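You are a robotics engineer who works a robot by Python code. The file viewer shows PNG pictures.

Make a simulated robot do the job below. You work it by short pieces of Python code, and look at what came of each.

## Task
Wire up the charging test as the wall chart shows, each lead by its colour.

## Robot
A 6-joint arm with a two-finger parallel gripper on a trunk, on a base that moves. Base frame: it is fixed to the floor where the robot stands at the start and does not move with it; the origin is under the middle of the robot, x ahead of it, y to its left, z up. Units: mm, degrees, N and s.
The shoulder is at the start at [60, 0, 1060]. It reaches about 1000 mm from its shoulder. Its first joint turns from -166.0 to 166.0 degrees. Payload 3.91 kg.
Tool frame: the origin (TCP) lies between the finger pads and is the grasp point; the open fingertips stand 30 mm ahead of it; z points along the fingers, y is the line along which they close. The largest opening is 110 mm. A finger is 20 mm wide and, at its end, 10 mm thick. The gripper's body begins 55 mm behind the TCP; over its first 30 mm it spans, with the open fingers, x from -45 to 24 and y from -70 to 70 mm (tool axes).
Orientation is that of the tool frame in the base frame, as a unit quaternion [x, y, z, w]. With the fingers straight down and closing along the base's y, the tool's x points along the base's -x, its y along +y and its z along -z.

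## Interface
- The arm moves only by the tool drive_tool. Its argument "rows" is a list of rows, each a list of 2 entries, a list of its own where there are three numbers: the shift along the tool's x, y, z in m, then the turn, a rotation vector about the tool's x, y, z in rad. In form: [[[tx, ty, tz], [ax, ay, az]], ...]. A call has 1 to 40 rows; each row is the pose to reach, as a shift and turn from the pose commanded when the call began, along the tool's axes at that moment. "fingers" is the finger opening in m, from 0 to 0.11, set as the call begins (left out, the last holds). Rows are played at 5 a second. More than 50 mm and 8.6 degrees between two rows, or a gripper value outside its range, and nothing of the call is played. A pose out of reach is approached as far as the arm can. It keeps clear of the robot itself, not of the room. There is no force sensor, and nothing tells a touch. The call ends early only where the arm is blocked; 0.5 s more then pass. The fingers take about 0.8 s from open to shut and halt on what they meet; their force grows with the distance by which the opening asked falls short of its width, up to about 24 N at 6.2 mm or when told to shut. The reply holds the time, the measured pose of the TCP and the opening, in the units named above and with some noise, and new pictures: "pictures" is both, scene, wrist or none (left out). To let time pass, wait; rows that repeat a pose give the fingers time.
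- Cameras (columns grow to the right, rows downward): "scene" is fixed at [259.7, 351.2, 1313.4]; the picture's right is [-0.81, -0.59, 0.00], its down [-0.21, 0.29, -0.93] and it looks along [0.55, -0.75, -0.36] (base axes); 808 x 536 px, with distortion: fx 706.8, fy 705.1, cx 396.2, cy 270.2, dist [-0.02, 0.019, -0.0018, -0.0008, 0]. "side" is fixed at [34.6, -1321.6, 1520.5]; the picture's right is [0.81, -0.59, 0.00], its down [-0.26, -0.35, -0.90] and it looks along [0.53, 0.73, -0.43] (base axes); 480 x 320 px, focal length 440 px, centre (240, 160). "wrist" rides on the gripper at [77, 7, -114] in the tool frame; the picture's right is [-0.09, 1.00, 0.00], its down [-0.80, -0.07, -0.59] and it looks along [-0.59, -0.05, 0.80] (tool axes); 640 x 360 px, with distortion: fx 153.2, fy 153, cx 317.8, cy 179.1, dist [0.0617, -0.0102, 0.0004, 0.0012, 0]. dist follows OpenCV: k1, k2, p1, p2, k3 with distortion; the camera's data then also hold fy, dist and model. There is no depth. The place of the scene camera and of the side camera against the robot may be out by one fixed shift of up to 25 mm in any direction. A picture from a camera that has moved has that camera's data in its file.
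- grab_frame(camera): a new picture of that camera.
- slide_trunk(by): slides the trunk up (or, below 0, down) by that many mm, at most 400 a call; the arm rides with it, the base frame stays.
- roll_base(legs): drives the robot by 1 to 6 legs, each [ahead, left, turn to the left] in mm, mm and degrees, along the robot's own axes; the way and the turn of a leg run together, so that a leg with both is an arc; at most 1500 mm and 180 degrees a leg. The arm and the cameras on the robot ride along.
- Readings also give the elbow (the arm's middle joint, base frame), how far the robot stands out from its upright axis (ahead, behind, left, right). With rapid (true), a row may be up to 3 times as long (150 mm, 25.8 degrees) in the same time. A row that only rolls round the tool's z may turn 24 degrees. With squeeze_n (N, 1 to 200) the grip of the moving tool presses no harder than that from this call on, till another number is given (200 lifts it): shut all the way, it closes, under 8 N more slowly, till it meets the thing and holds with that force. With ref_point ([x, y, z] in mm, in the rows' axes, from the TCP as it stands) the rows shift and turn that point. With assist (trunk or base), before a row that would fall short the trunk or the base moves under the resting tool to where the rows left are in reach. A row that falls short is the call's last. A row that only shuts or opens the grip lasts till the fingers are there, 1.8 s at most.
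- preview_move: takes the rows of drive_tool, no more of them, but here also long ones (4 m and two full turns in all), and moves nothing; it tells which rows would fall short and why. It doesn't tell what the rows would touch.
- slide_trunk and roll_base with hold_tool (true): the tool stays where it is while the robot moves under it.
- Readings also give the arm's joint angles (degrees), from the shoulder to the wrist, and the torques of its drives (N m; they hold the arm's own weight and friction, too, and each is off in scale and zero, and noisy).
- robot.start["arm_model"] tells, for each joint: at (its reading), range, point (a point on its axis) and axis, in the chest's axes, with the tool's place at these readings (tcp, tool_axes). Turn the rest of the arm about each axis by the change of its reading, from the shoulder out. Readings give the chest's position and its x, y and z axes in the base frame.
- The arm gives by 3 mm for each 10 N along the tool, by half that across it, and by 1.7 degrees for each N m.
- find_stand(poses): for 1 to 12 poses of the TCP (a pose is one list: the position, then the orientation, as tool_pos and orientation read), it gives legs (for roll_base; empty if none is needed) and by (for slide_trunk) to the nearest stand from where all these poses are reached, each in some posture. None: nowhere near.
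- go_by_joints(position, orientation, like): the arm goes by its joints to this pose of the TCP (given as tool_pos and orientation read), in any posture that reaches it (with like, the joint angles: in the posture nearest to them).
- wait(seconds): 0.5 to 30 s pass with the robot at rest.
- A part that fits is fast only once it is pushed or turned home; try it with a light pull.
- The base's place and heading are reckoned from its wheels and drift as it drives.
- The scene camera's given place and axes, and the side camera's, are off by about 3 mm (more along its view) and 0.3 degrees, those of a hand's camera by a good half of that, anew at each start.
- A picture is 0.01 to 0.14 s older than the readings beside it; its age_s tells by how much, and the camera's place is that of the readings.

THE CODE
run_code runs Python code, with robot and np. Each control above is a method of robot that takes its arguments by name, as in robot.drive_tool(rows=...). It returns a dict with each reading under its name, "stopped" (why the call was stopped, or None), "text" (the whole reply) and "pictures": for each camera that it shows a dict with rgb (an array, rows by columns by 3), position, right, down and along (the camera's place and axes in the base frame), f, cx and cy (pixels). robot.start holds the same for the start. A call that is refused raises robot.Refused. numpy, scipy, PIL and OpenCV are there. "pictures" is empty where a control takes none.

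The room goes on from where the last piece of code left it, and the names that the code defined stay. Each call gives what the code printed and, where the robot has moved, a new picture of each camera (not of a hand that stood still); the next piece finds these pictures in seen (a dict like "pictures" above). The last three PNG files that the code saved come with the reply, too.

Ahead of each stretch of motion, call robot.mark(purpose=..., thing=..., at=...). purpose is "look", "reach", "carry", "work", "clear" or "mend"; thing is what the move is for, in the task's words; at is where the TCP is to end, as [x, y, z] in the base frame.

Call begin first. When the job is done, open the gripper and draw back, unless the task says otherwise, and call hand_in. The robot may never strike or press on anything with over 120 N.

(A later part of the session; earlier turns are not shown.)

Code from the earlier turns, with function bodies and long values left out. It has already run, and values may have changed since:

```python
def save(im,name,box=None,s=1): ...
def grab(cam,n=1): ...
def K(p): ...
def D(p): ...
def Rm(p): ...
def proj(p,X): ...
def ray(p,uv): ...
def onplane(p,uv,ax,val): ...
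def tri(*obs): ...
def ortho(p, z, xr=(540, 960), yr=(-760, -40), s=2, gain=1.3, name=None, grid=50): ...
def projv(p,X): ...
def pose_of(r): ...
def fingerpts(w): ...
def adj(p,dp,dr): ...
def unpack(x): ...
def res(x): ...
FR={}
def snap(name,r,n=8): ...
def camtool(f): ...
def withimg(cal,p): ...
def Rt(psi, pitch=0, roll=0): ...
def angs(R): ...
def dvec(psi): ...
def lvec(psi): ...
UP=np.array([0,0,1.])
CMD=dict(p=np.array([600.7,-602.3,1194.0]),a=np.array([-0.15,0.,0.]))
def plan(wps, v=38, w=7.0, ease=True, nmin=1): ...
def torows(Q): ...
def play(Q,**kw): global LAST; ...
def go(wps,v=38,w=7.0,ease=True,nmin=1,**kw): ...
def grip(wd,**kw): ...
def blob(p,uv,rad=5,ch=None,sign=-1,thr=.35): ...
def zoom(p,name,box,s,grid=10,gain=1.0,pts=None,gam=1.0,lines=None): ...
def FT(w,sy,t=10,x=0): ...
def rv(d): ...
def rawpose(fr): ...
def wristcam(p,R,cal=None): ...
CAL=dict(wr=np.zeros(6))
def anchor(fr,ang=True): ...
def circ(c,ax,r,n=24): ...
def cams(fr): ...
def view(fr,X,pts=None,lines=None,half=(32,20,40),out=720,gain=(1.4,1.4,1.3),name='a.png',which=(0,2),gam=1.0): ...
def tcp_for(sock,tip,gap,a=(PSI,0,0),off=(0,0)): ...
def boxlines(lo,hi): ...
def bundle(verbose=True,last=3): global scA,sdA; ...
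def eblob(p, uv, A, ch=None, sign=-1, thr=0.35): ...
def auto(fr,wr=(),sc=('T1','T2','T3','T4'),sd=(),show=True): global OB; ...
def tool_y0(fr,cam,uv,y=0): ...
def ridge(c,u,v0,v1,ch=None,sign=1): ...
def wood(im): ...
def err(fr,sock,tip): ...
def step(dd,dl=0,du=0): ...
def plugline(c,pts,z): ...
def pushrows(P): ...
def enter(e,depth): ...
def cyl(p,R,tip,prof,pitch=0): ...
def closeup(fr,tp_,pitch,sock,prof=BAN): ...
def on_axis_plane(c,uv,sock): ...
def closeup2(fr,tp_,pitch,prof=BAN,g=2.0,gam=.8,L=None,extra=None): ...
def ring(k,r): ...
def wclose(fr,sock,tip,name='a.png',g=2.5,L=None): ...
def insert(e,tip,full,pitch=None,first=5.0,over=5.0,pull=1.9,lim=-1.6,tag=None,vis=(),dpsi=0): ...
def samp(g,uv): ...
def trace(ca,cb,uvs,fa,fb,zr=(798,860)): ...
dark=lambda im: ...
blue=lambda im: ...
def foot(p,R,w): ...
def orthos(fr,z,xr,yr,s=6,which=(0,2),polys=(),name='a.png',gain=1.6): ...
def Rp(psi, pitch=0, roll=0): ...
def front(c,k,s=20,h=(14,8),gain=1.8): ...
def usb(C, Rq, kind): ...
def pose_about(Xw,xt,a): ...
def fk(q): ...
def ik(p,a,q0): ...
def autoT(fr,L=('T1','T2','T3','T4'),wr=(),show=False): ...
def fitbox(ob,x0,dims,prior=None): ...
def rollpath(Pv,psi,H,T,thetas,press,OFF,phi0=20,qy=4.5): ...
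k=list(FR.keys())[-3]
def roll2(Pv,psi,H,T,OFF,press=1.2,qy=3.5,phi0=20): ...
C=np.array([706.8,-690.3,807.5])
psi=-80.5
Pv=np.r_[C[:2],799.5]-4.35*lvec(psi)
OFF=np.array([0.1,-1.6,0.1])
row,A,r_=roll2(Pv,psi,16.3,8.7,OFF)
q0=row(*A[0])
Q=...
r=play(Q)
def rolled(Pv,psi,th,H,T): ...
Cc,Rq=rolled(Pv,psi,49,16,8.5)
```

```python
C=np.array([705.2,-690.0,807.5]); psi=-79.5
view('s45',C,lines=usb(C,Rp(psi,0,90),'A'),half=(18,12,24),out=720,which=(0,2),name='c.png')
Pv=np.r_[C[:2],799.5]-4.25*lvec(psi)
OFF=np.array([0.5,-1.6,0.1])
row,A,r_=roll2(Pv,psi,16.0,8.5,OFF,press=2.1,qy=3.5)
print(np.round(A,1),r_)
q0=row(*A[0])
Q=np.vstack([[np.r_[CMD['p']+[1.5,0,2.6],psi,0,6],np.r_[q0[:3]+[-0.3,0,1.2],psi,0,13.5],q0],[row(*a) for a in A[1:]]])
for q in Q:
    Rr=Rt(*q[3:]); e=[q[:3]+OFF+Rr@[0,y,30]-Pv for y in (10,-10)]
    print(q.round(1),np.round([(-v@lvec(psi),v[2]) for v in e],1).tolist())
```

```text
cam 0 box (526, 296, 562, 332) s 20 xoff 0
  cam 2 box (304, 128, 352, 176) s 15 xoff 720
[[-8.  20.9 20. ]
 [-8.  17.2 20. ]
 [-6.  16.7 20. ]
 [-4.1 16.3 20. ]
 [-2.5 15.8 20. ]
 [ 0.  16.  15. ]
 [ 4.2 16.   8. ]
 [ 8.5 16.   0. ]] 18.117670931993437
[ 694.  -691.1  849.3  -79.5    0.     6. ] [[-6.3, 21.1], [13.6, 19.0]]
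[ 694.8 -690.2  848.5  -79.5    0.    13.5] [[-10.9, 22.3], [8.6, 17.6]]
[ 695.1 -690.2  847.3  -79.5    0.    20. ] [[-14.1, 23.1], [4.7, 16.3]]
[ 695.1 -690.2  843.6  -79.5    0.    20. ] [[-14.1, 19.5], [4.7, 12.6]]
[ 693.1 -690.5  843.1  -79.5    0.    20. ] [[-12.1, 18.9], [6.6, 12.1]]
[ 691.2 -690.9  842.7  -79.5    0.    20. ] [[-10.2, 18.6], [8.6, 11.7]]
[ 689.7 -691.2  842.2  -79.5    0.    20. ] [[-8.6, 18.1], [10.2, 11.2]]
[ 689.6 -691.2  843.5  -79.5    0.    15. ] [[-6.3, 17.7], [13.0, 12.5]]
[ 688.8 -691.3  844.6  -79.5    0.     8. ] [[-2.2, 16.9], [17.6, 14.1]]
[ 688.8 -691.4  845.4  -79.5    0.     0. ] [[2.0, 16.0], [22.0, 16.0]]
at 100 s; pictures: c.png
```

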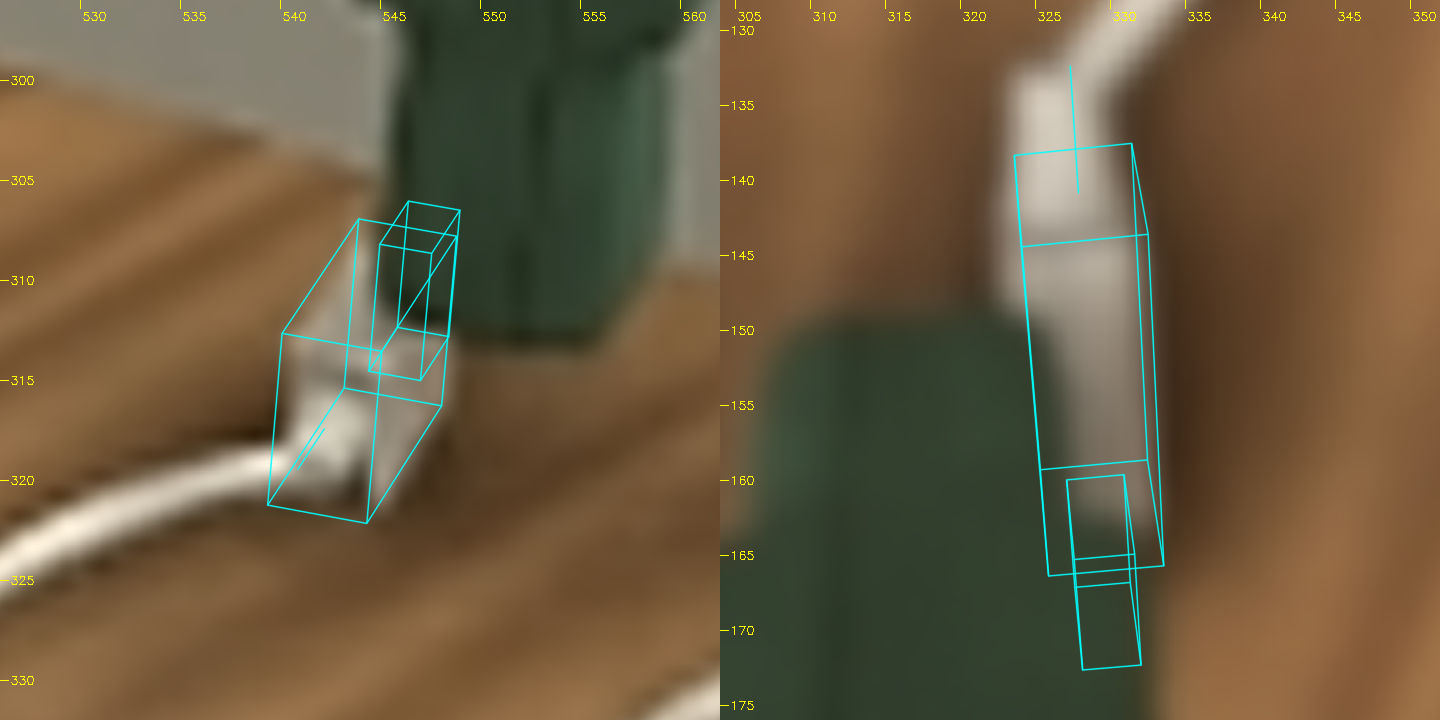

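```python
C=np.array([704.7,-690.4,807.5]); Pv=np.r_[C[:2],799.5]-4.25*lvec(psi)
row,A,r_=roll2(Pv,psi,16.0,8.5,OFF,press=2.1,qy=3.5)
A=A[:6]+[(2.5,15.9,10),(5,15.9,5),(7.5,15.8,0)]
q0=row(*A[0])
Q=np.vstack([[np.r_[CMD['p']+[1.2,0,2.6],psi,0,6],np.r_[q0[:3]+[-0.3,0,1.2],psi,0,13.5],q0],[row(*a) for a in A[1:]]])
robot.mark(purpose='mend',thing='white lead, USB-A plug (roll it flat)',at=Q[-1][:3].round().tolist())
r=play(Q)
snap('s46',r); auto('s46',sc=('T1','T2','T3','T4'),show=False); bundle(last=1)
Cc,Rq=rolled(Pv,psi,55,16,8.5)
view('s46',Cc,lines=usb(Cc,Rq,'A'),half=(18,12,24),out=720,which=(0,2),name='a.png')
view('s46',Cc,half=(18,12,24),out=720,which=(0,2),name='b.png')
view('s46',Cc,half=(18,12,24),out=720,which=(1,),name='c.png')
```

```text
t 102.6 rows 11 cmd [ 689.2 -691.6  845.2] [-79.5   0.    0. ] meas-cmd [-0.4  0.2  1.1] [0.05 0.01 0.16] w 0.0 
   q [31.4, 52.8, 0.0, 86.8, 0.2, 40.2, 47.9] tau [-1.77, -22.0, 0.41, -3.78, -0.41, -0.35, 0.01] chest [228.4, -373.0, 1060.3]
cost 161.6 n 387
sc [15.01 -7.21 -1.76] [ 0.02  0.12 -0.41] sd [14.87 -9.45  3.09] [ 0.08 -0.03 -0.09] wr [-0.78  0.96  1.68  0.08 -0.05  0.01] z,psi,d [844.59  -3.76 950.4   23.47 -63.66  45.95  25.24]
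s46 [-0.53  0.04 -0.4  -0.01  0.01  0.02] [ 688.48 -693.36  847.06] [-79.32   0.03   0.32]
  cam 0 box (531, 297, 567, 333) s 20 xoff 0
  cam 2 box (300, 128, 348, 176) s 15 xoff 720
  cam 0 box (531, 297, 567, 333) s 20 xoff 0
  cam 2 box (300, 128, 348, 176) s 15 xoff 720
  cam 1 box (283, 249, 307, 273) s 30 xoff 0
at 103 s; pictures: scene, wrist, side, a.png, b.png, c.png
```

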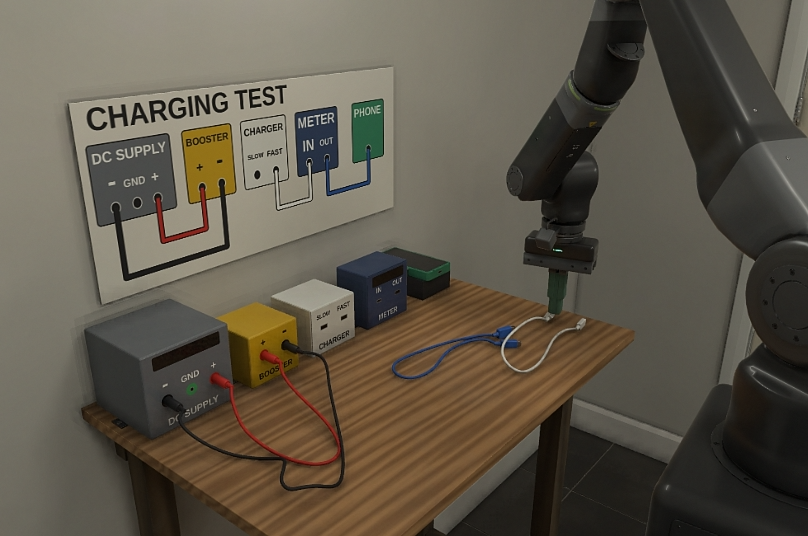

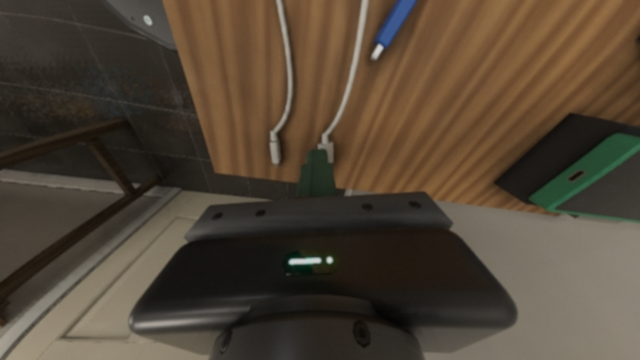

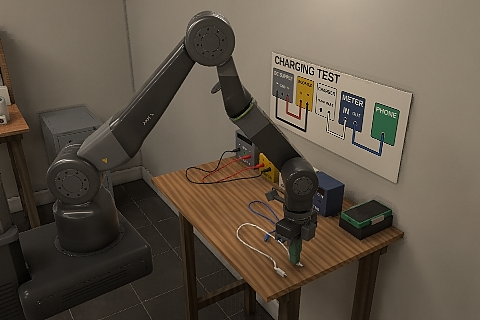

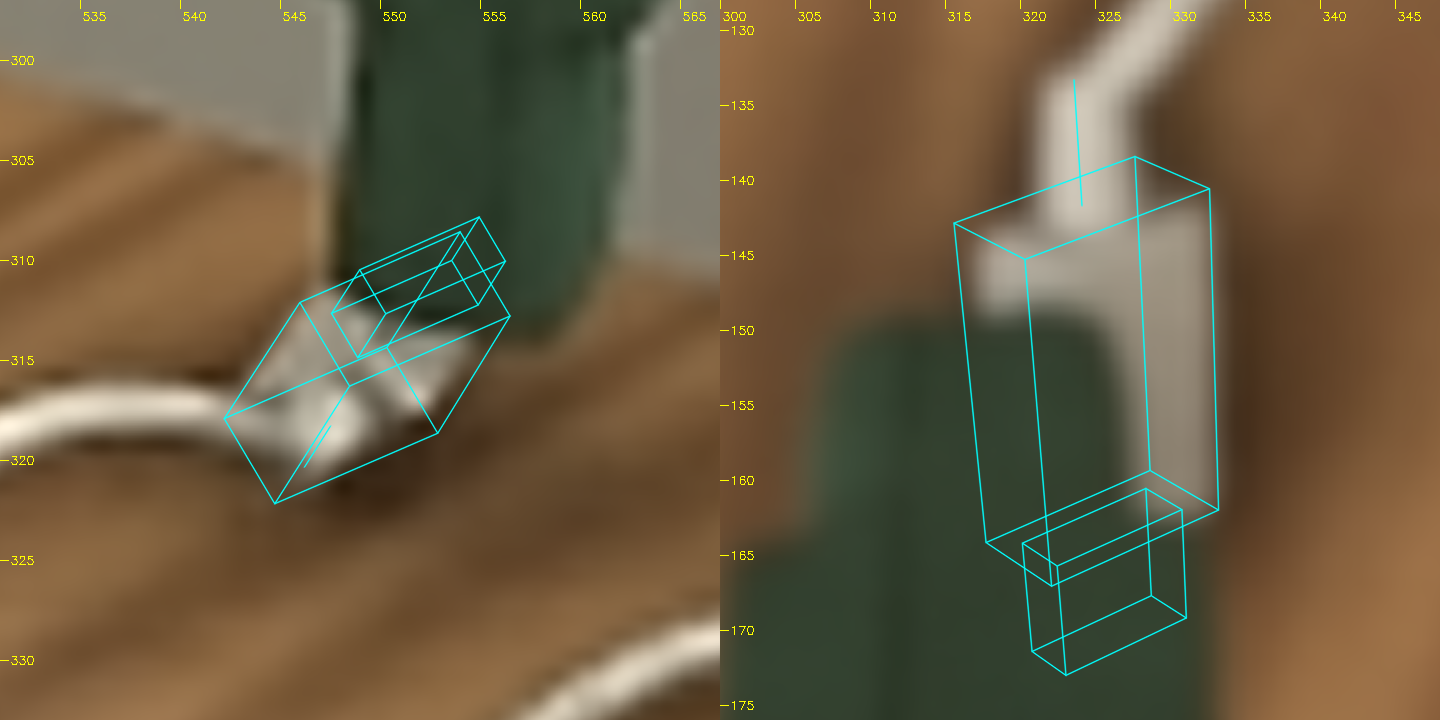

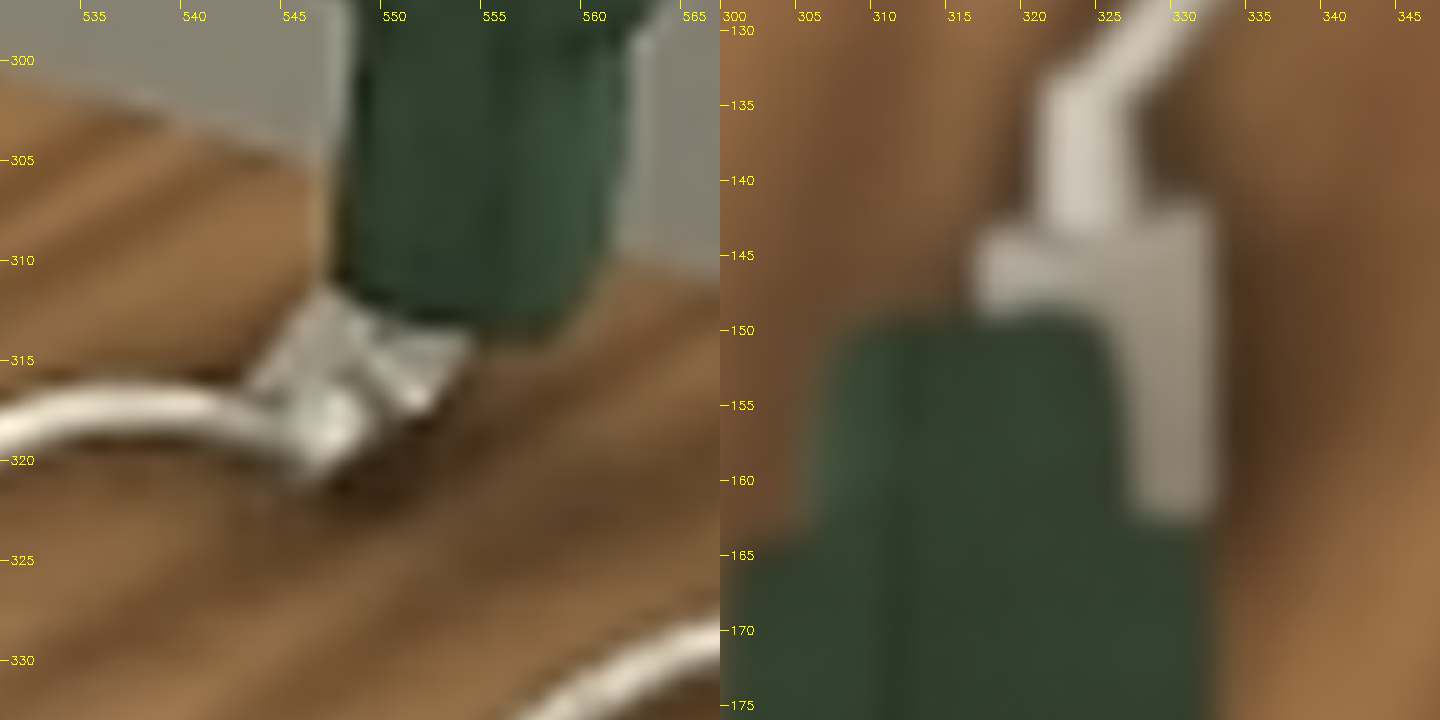

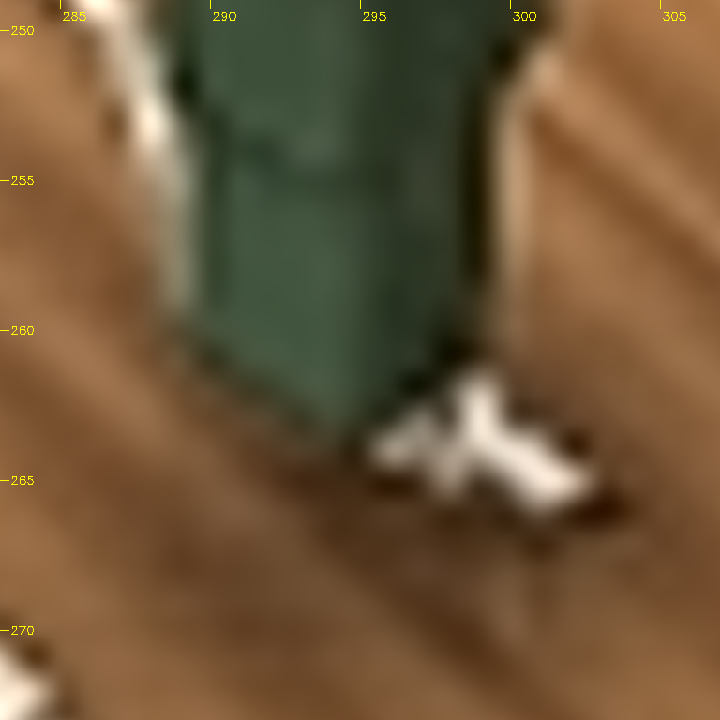

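```python
B=[(10.3,15.3,0),(12.8,14.0,0),(14.3,12.3,0),(14.8,10.4,0),(14.8,8.4,0),(14.5,10.5,0),(12.5,12.5,0)]
Q=[row(*a) for a in B]
robot.mark(purpose='work',thing='white lead, USB-A plug (roll it flat)',at=Q[-1][:3].round().tolist())
r=play(Q)
snap('s47',r); auto('s47',sc=('T1','T2','T3','T4'),show=False); bundle(last=1)
Cc,Rq=rolled(Pv-1.5*lvec(psi),psi,90,16,8.5)
view('s47',Cc,lines=usb(Cc,Rq,'A'),half=(18,12,24),out=720,which=(0,2),name='a.png')
view('s47',Cc,half=(18,12,24),out=720,which=(0,2),name='b.png')
view('s47',Cc,half=(18,12,24),out=720,which=(1,),name='c.png')
```

```text
t 104.4 rows 7 cmd [ 684.3 -692.5  841.9] [-79.5   0.    0. ] meas-cmd [ 0.2 -1.5  0.7] [0.05 0.01 0.16] w 0.0 
   q [31.8, 53.2, 0.0, 87.3, 0.2, 39.3, 47.6] tau [-0.96, -24.07, 0.19, -4.0, -0.57, -0.03, 0.05] chest [228.7, -373.1, 1060.3]
cost 163.5 n 391
sc [15.01 -7.14 -1.67] [ 0.02  0.12 -0.41] sd [14.82 -9.44  3.18] [ 0.08 -0.02 -0.09] wr [-0.77  0.96  1.67  0.08 -0.04  0.02] z,psi,d [844.59  -3.77 950.4   23.48 -63.67  45.95  25.24]
s47 [ 0.56  0.19 -0.1  -0.   -0.   -0.02] [ 684.41 -694.56  841.81] [-79.42  -0.14   0.32]
  cam 0 box (534, 299, 570, 335) s 20 xoff 0
  cam 2 box (299, 129, 347, 177) s 15 xoff 720
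  cam 0 box (534, 299, 570, 335) s 20 xoff 0
  cam 2 box (299, 129, 347, 177) s 15 xoff 720
  cam 1 box (282, 252, 306, 276) s 30 xoff 0
at 105 s; pictures: scene, wrist, side, a.png, b.png, c.png
```

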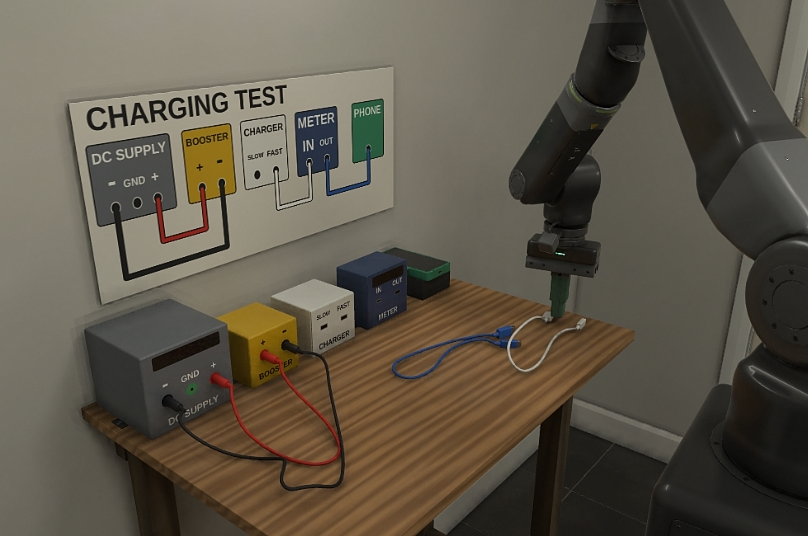

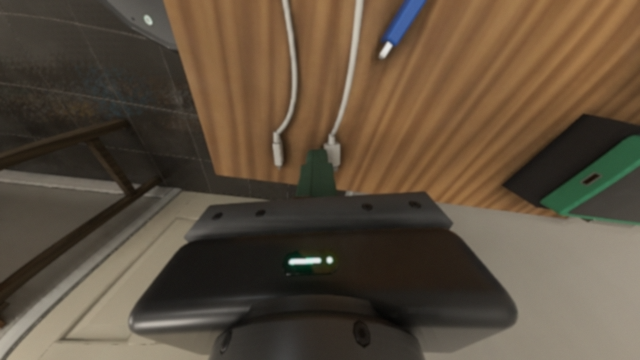

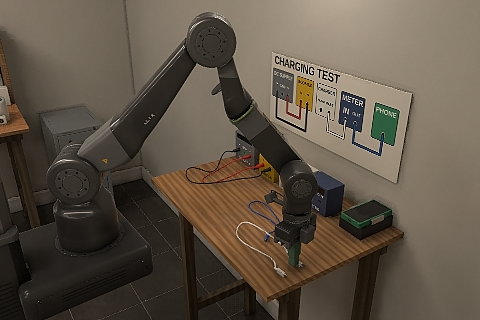

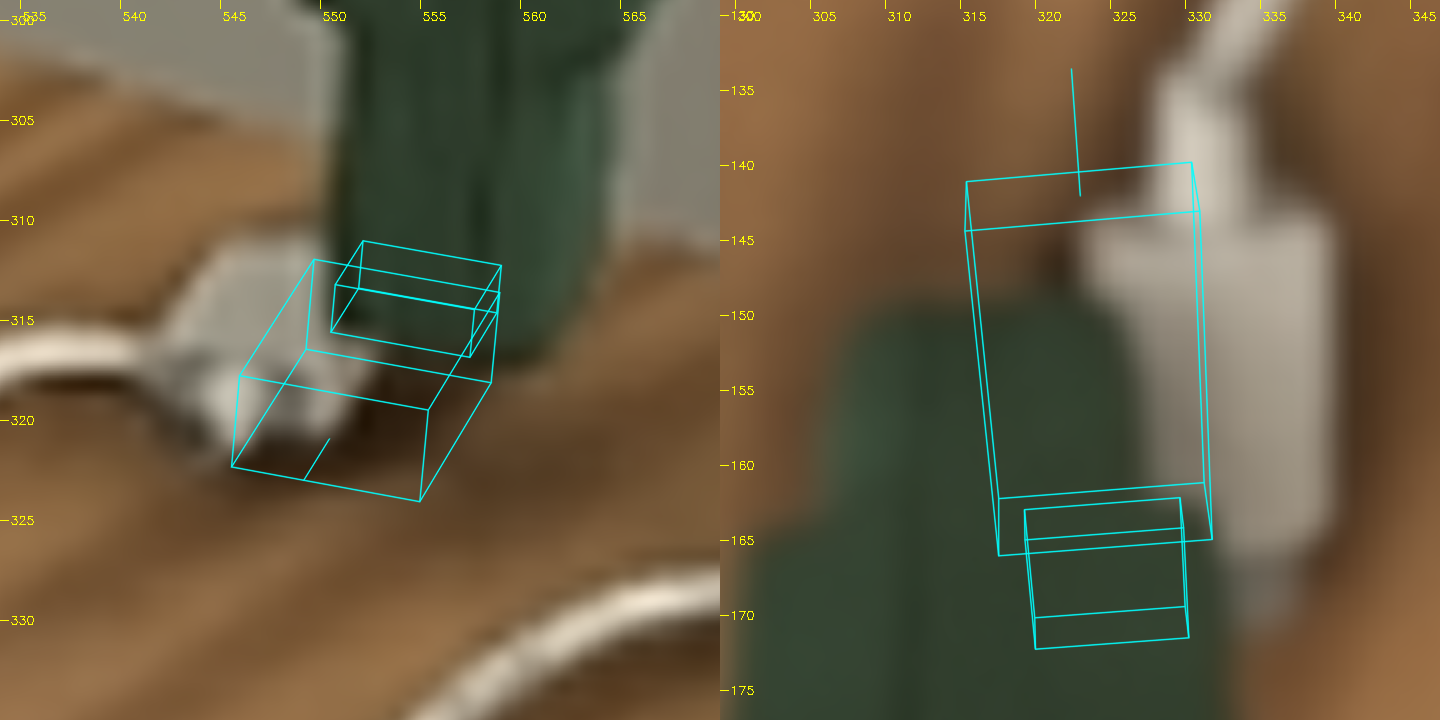

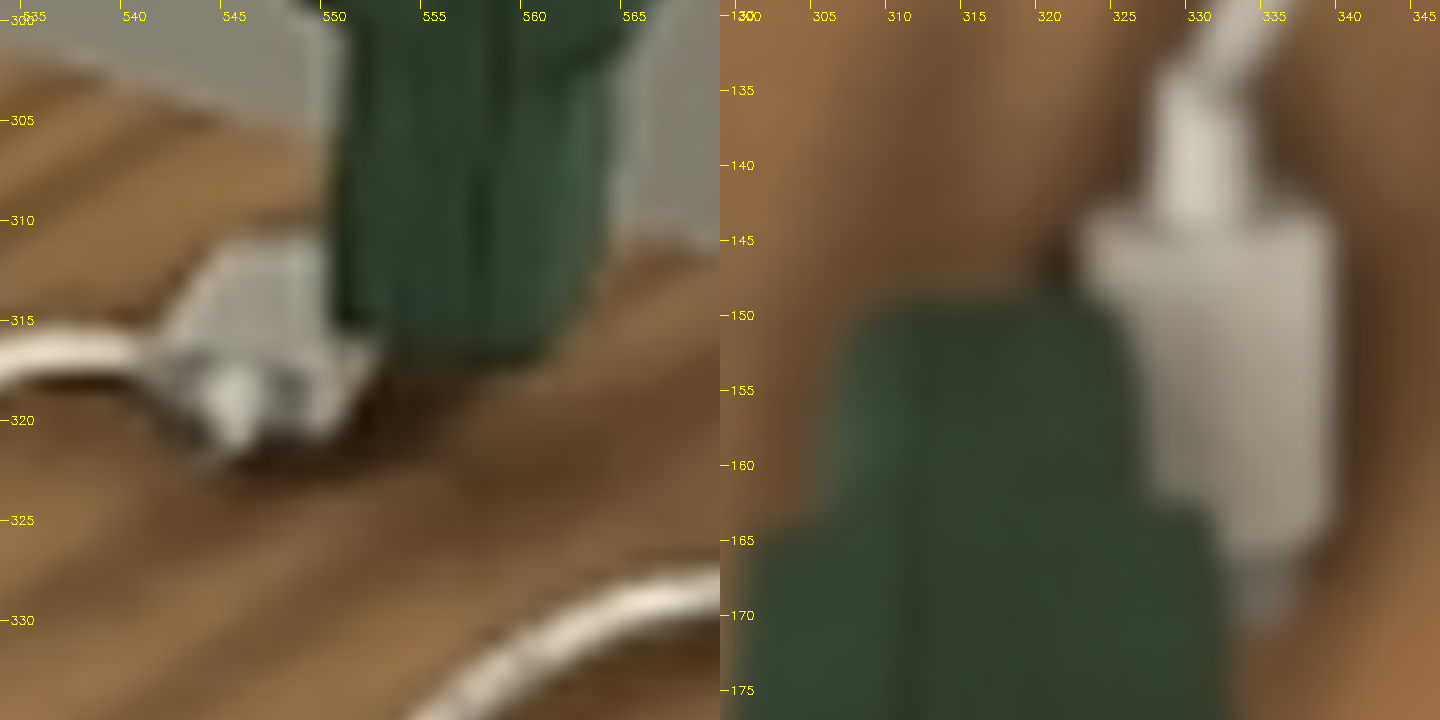

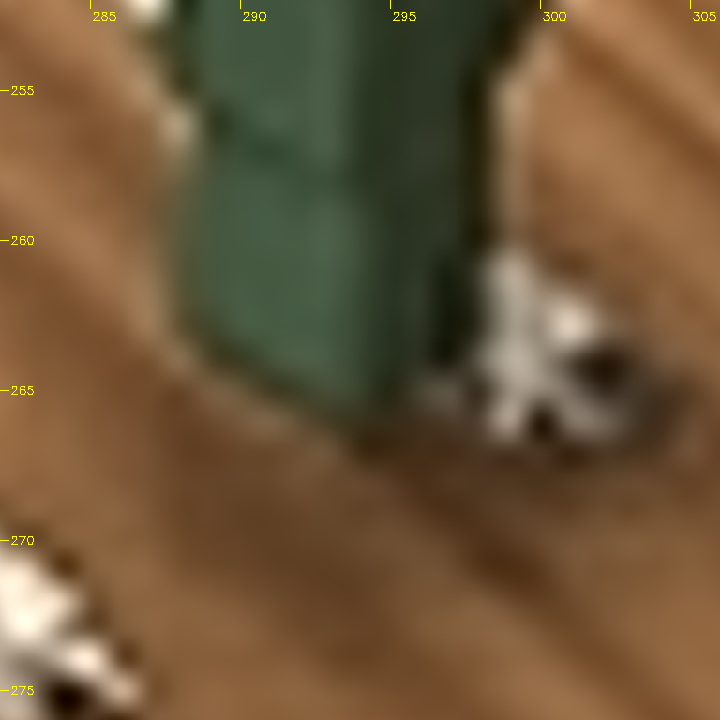

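```python
psi2=-82.5
Pv2=Pv+7.6*lvec(psi)-0.0*dvec(psi)+1.2*dvec(psi)
Cc,Rq=rolled(Pv2,psi2,77,16.2,8.6)
print(Cc,Pv2)
view('s47',Cc,lines=usb(Cc,Rq,'A'),half=(18,12,24),out=720,which=(0,2),name='a.png')
view('s47',Cc,lines=usb(Cc,Rq,'A'),half=(18,12,24),out=720,which=(1,),name='b.png')
p,R=CAL['T']['s47']; print(R.T@(Cc-p))
```

```text
[ 701.34672384 -691.87332486  805.51189482] [ 708.21258657 -690.96941688  799.5       ]
  cam 0 box (528, 297, 564, 333) s 20 xoff 0
  cam 2 box (309, 129, 357, 177) s 15 xoff 720
  cam 1 box (285, 249, 309, 273) s 30 xoff 0
[-0.56098304 16.93988731 36.39158024]
at 105 s; pictures: a.png, b.png
```

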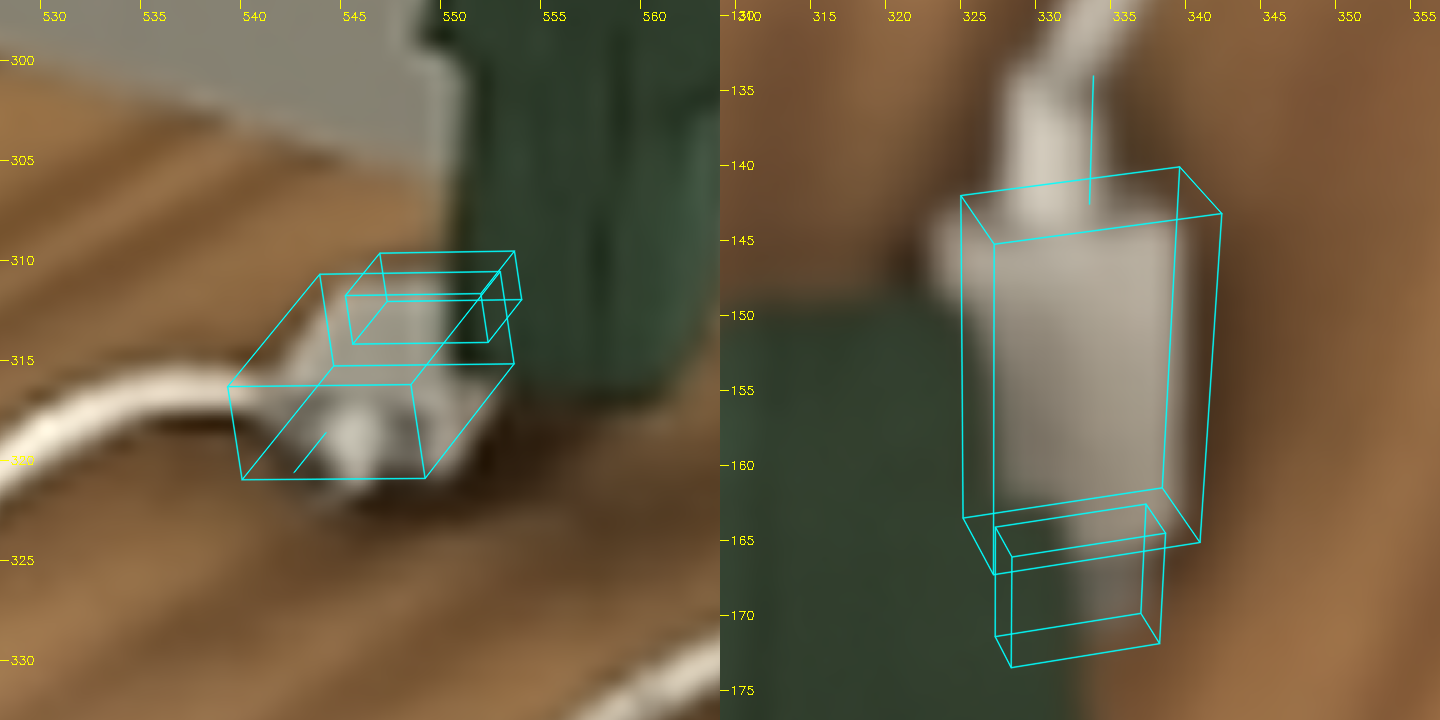

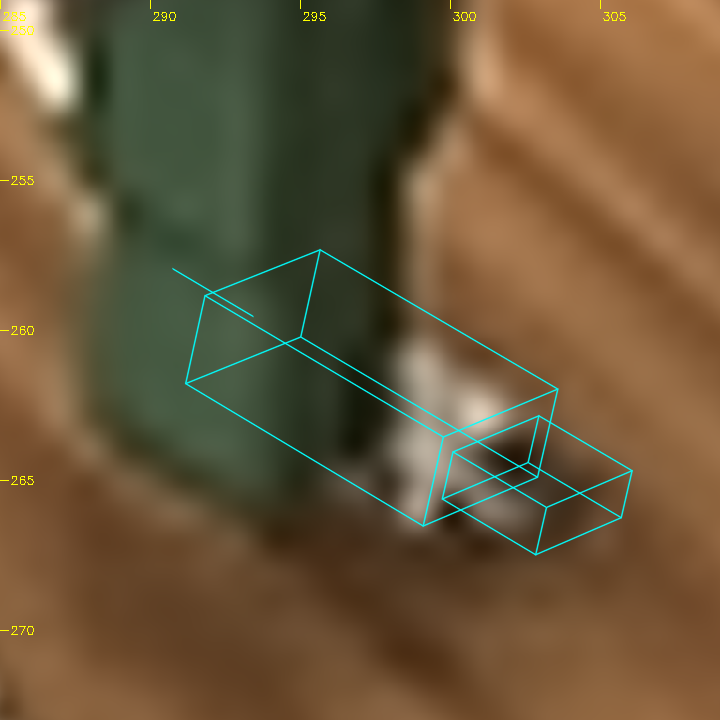

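```python
psi2=-78.5
Pv2=Pv+6.1*lvec(psi)+1.0*dvec(psi)
Cc,Rq=rolled(Pv2,psi2,77,16.2,8.6)
view('s47',Cc,lines=usb(Cc,Rq,'A'),half=(12,12,20),out=720,which=(0,2),name='a.png')
Cf,Rf=rolled(Pv2+1.0*lvec(psi),psi2,90,16.2,8.6)
view('s47',Cc,lines=usb(Cf,Rf,'A'),half=(12,12,20),out=720,which=(0,2),name='b.png')
view('s47',Cc,half=(12,12,20),out=720,which=(0,2),name='c.png')
```

```text
cam 0 box (535, 303, 559, 327) s 30 xoff 0
  cam 2 box (311, 134, 351, 174) s 18 xoff 720
  cam 0 box (535, 303, 559, 327) s 30 xoff 0
  cam 2 box (311, 134, 351, 174) s 18 xoff 720
  cam 0 box (535, 303, 559, 327) s 30 xoff 0
  cam 2 box (311, 134, 351, 174) s 18 xoff 720
at 105 s; pictures: a.png, b.png, c.png
```

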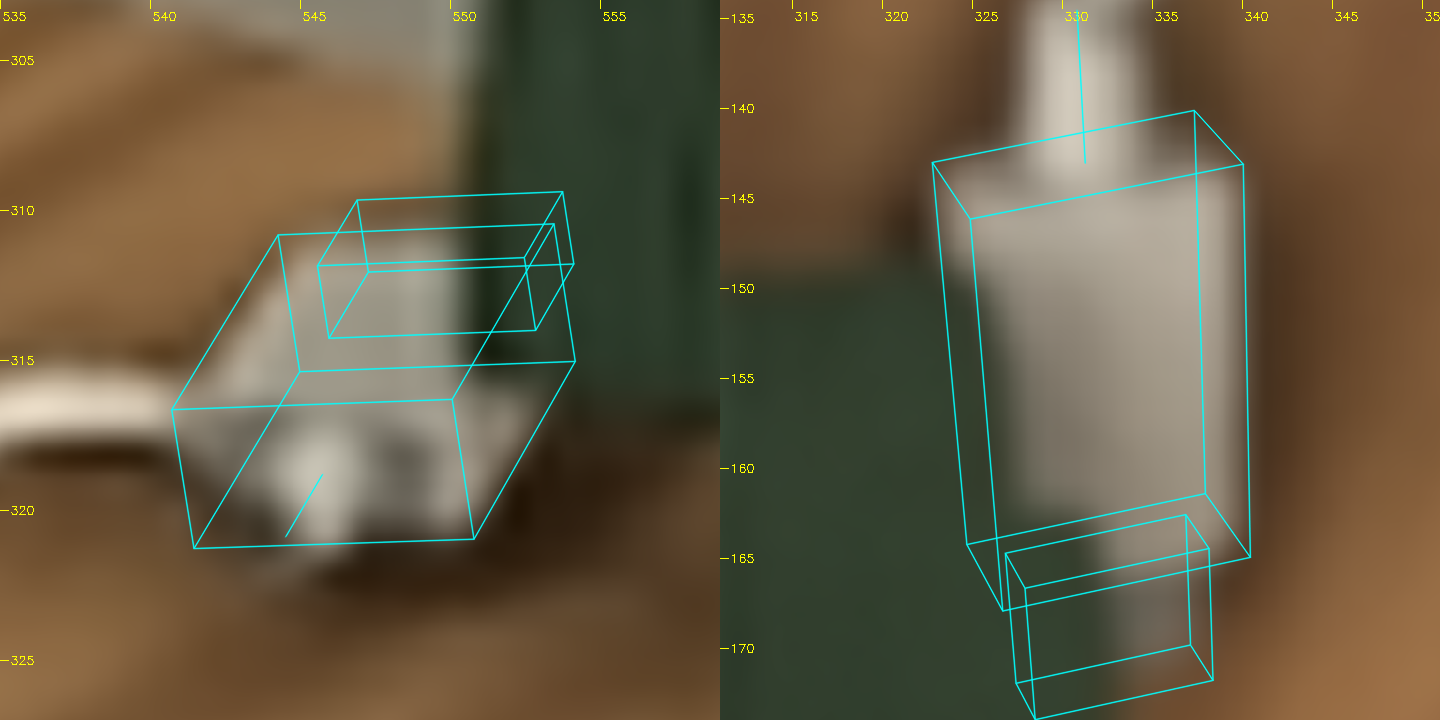

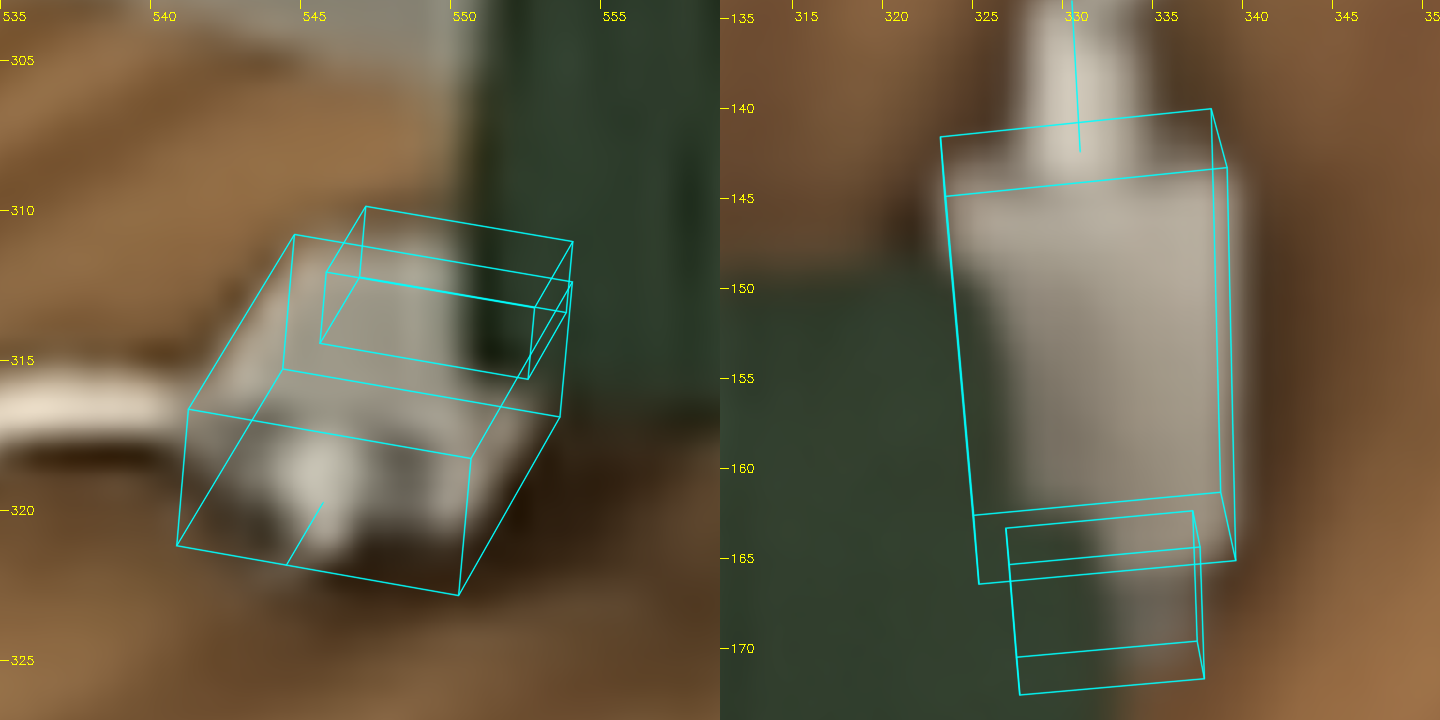

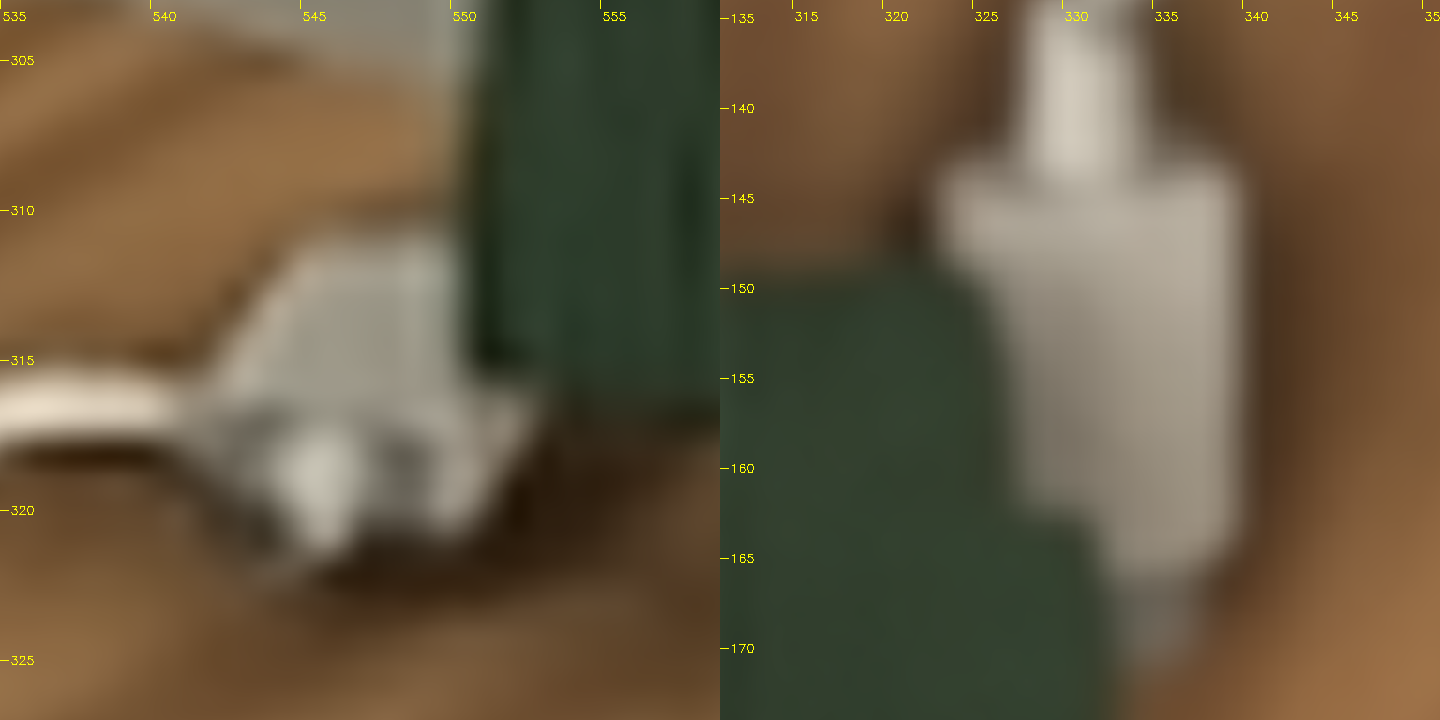

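```python
p0=CMD['p'].copy(); psi=-79.0
Q=[np.r_[p0+lvec(psi)*s+UP*u,psi,0,0] for s,u in ((2.5,0.1),(6.5,-0.2),(11,-.6),(15,-1.0),(17.5,-1.2))]
robot.mark(purpose='work',thing='white lead, USB-A plug (hold it flat)',at=Q[-1][:3].round().tolist())
r=play(Q)
snap('s48',r); auto('s48',sc=('T1','T2','T3','T4'),show=False); bundle(last=1)
Cc,Rq=rolled(Pv2,psi2,81,16.2,8.6)
view('s48',Cc,lines=usb(Cc,Rq,'A'),half=(18,12,24),out=720,which=(0,2),name='a.png')
view('s48',Cc,half=(18,12,24),out=720,which=(0,2),name='b.png')
```

```text
t 106.0 rows 5 cmd [ 701.5 -689.2  840.7] [-79.   0.   0.] meas-cmd [ 0.4 -1.3  1.7] [ 0.03 -0.07  0.09] w 0.0 
   q [30.5, 54.0, 0.0, 85.2, 0.2, 40.7, 48.4] tau [-0.54, -24.19, 0.24, -3.79, -0.47, 0.09, 0.03] chest [228.7, -373.1, 1060.3]
cost 165.8 n 395
sc [15.06 -7.01 -1.7 ] [ 0.02  0.12 -0.42] sd [14.76 -9.45  3.26] [ 0.08 -0.02 -0.09] wr [-0.76  0.97  1.66  0.08 -0.05  0.02] z,psi,d [844.61  -3.77 950.39  23.48 -63.67  45.95  25.25]
s48 [ 0.43  0.42 -0.47 -0.02  0.01  0.  ] [ 701.27 -690.55  841.39] [-78.87  -0.16   0.19]
  cam 0 box (529, 298, 565, 334) s 20 xoff 0
  cam 2 box (291, 132, 339, 180) s 15 xoff 720
  cam 0 box (529, 298, 565, 334) s 20 xoff 0
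  cam 2 box (291, 132, 339, 180) s 15 xoff 720
at 106 s; pictures: scene, wrist, side, a.png, b.png
```

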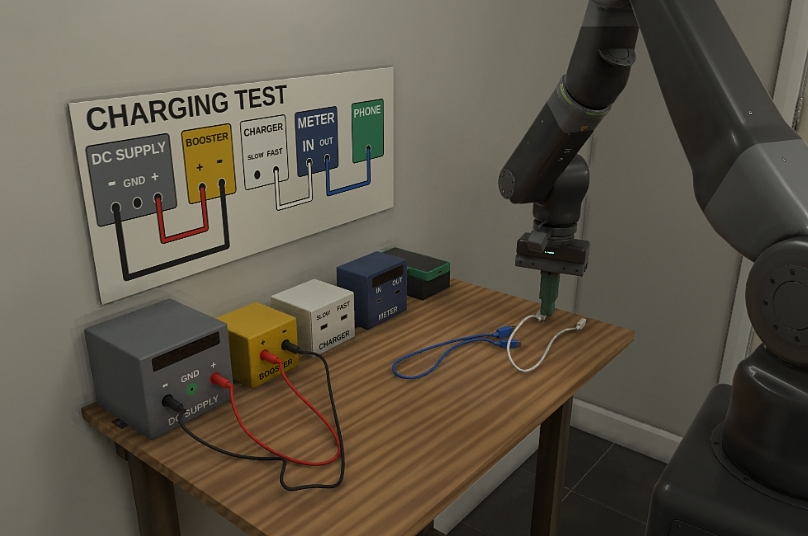

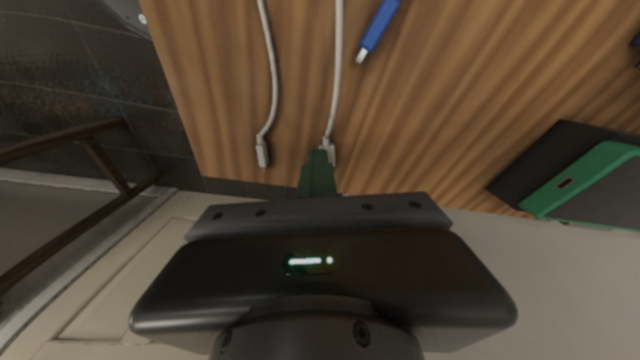

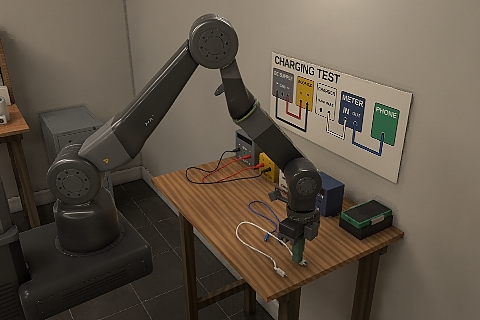

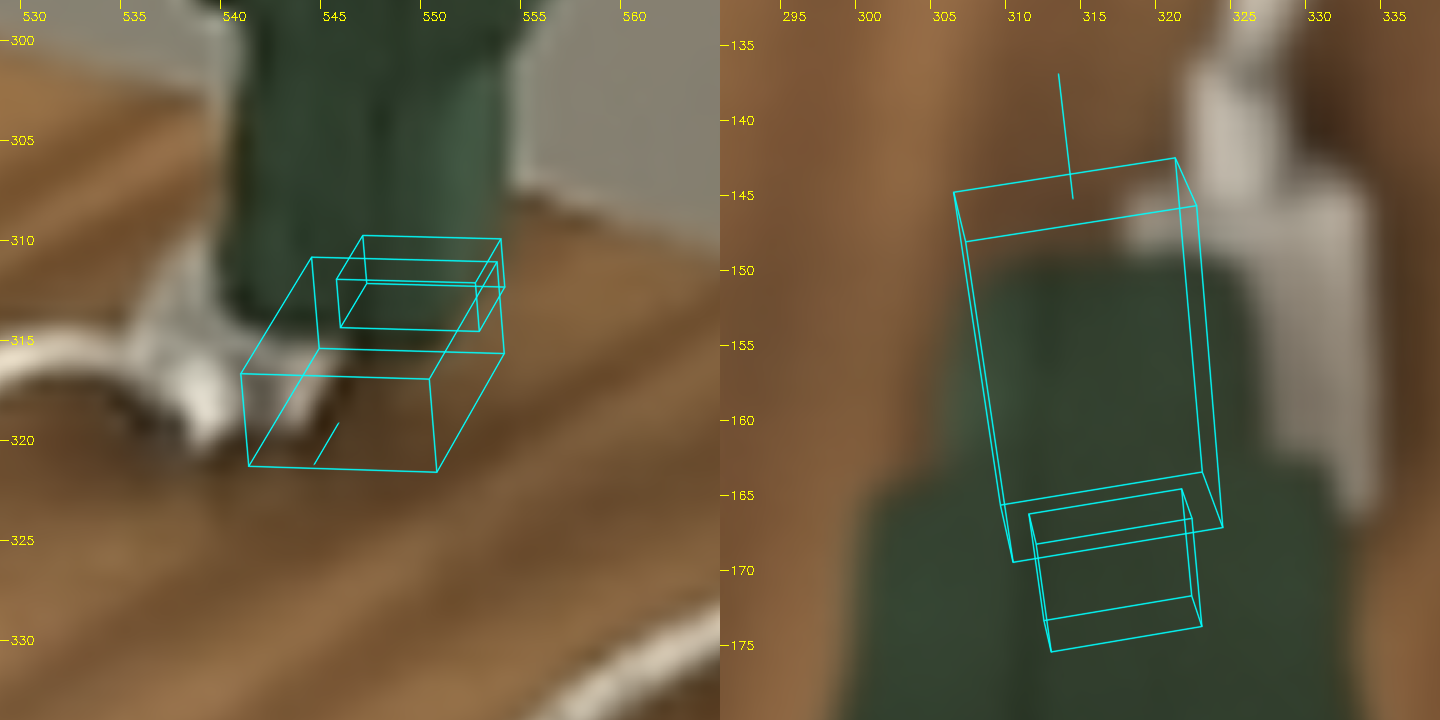

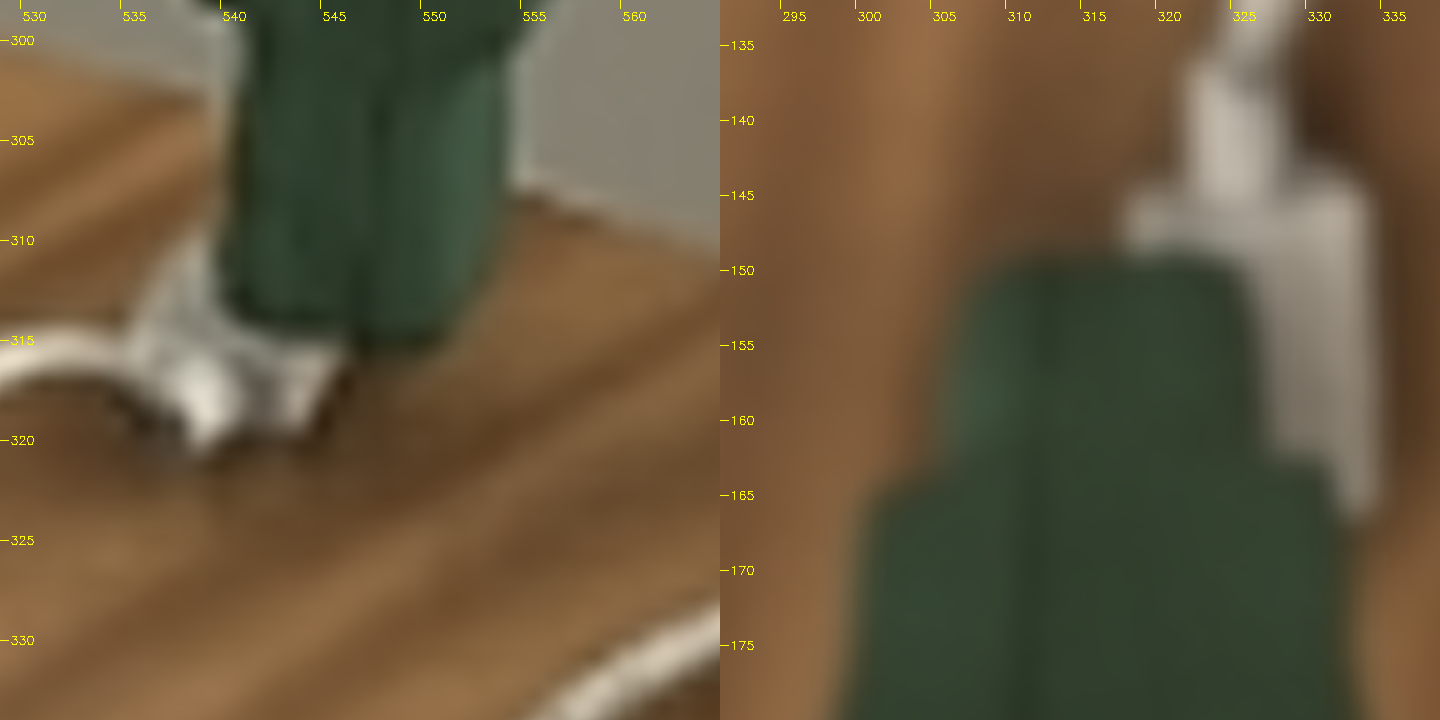

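```python
p0=CMD['p'].copy(); psi=-78.0
Q=[np.r_[p0+lvec(psi)*s+UP*u,psi,0,0] for s,u in ((3,-0.1),(8.5,-0.2),(14,-.3),(18,-.4))]
robot.mark(purpose='work',thing='white lead, USB-A plug (hold it flat)',at=Q[-1][:3].round().tolist())
r=play(Q)
snap('s49',r); auto('s49',sc=('T1','T2','T3','T4'),show=False); bundle(last=1)
Pv3=Pv2+lvec(psi)*16
Cc,Rq=rolled(Pv3,psi,90,16.2,8.6)
view('s49',Cc,lines=usb(Cc,Rq,'A'),half=(18,12,24),out=720,which=(0,2),name='a.png')
view('s49',Cc,half=(18,12,24),out=720,which=(0,2),name='b.png')
```

```text
t 107.3 rows 4 cmd [ 719.1 -685.4  840.3] [-78.   0.   0.] meas-cmd [ 0.6 -0.3  0.9] [-0.23 -0.16  0.02] w 0.0 
   q [29.2, 55.0, 0.0, 82.8, 0.2, 42.3, 48.8] tau [-0.86, -26.08, 0.2, -4.43, -0.47, 0.04, 0.03] chest [228.8, -373.1, 1060.3]
cost 167.2 n 399
sc [15.07 -7.01 -1.75] [ 0.02  0.12 -0.42] sd [14.75 -9.45  3.22] [ 0.08 -0.03 -0.09] wr [-0.75  0.97  1.66  0.08 -0.05  0.02] z,psi,d [844.61  -3.77 950.39  23.48 -63.67  45.96  25.25]
s49 [-0.14 -0.03  0.07 -0.    0.01  0.01] [ 718.96 -686.6   841.15] [-78.03  -0.22   0.16]
  cam 0 box (520, 297, 556, 333) s 20 xoff 0
  cam 2 box (289, 132, 337, 180) s 15 xoff 720
  cam 0 box (520, 297, 556, 333) s 20 xoff 0
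  cam 2 box (289, 132, 337, 180) s 15 xoff 720
at 108 s; pictures: scene, wrist, side, a.png, b.png
```

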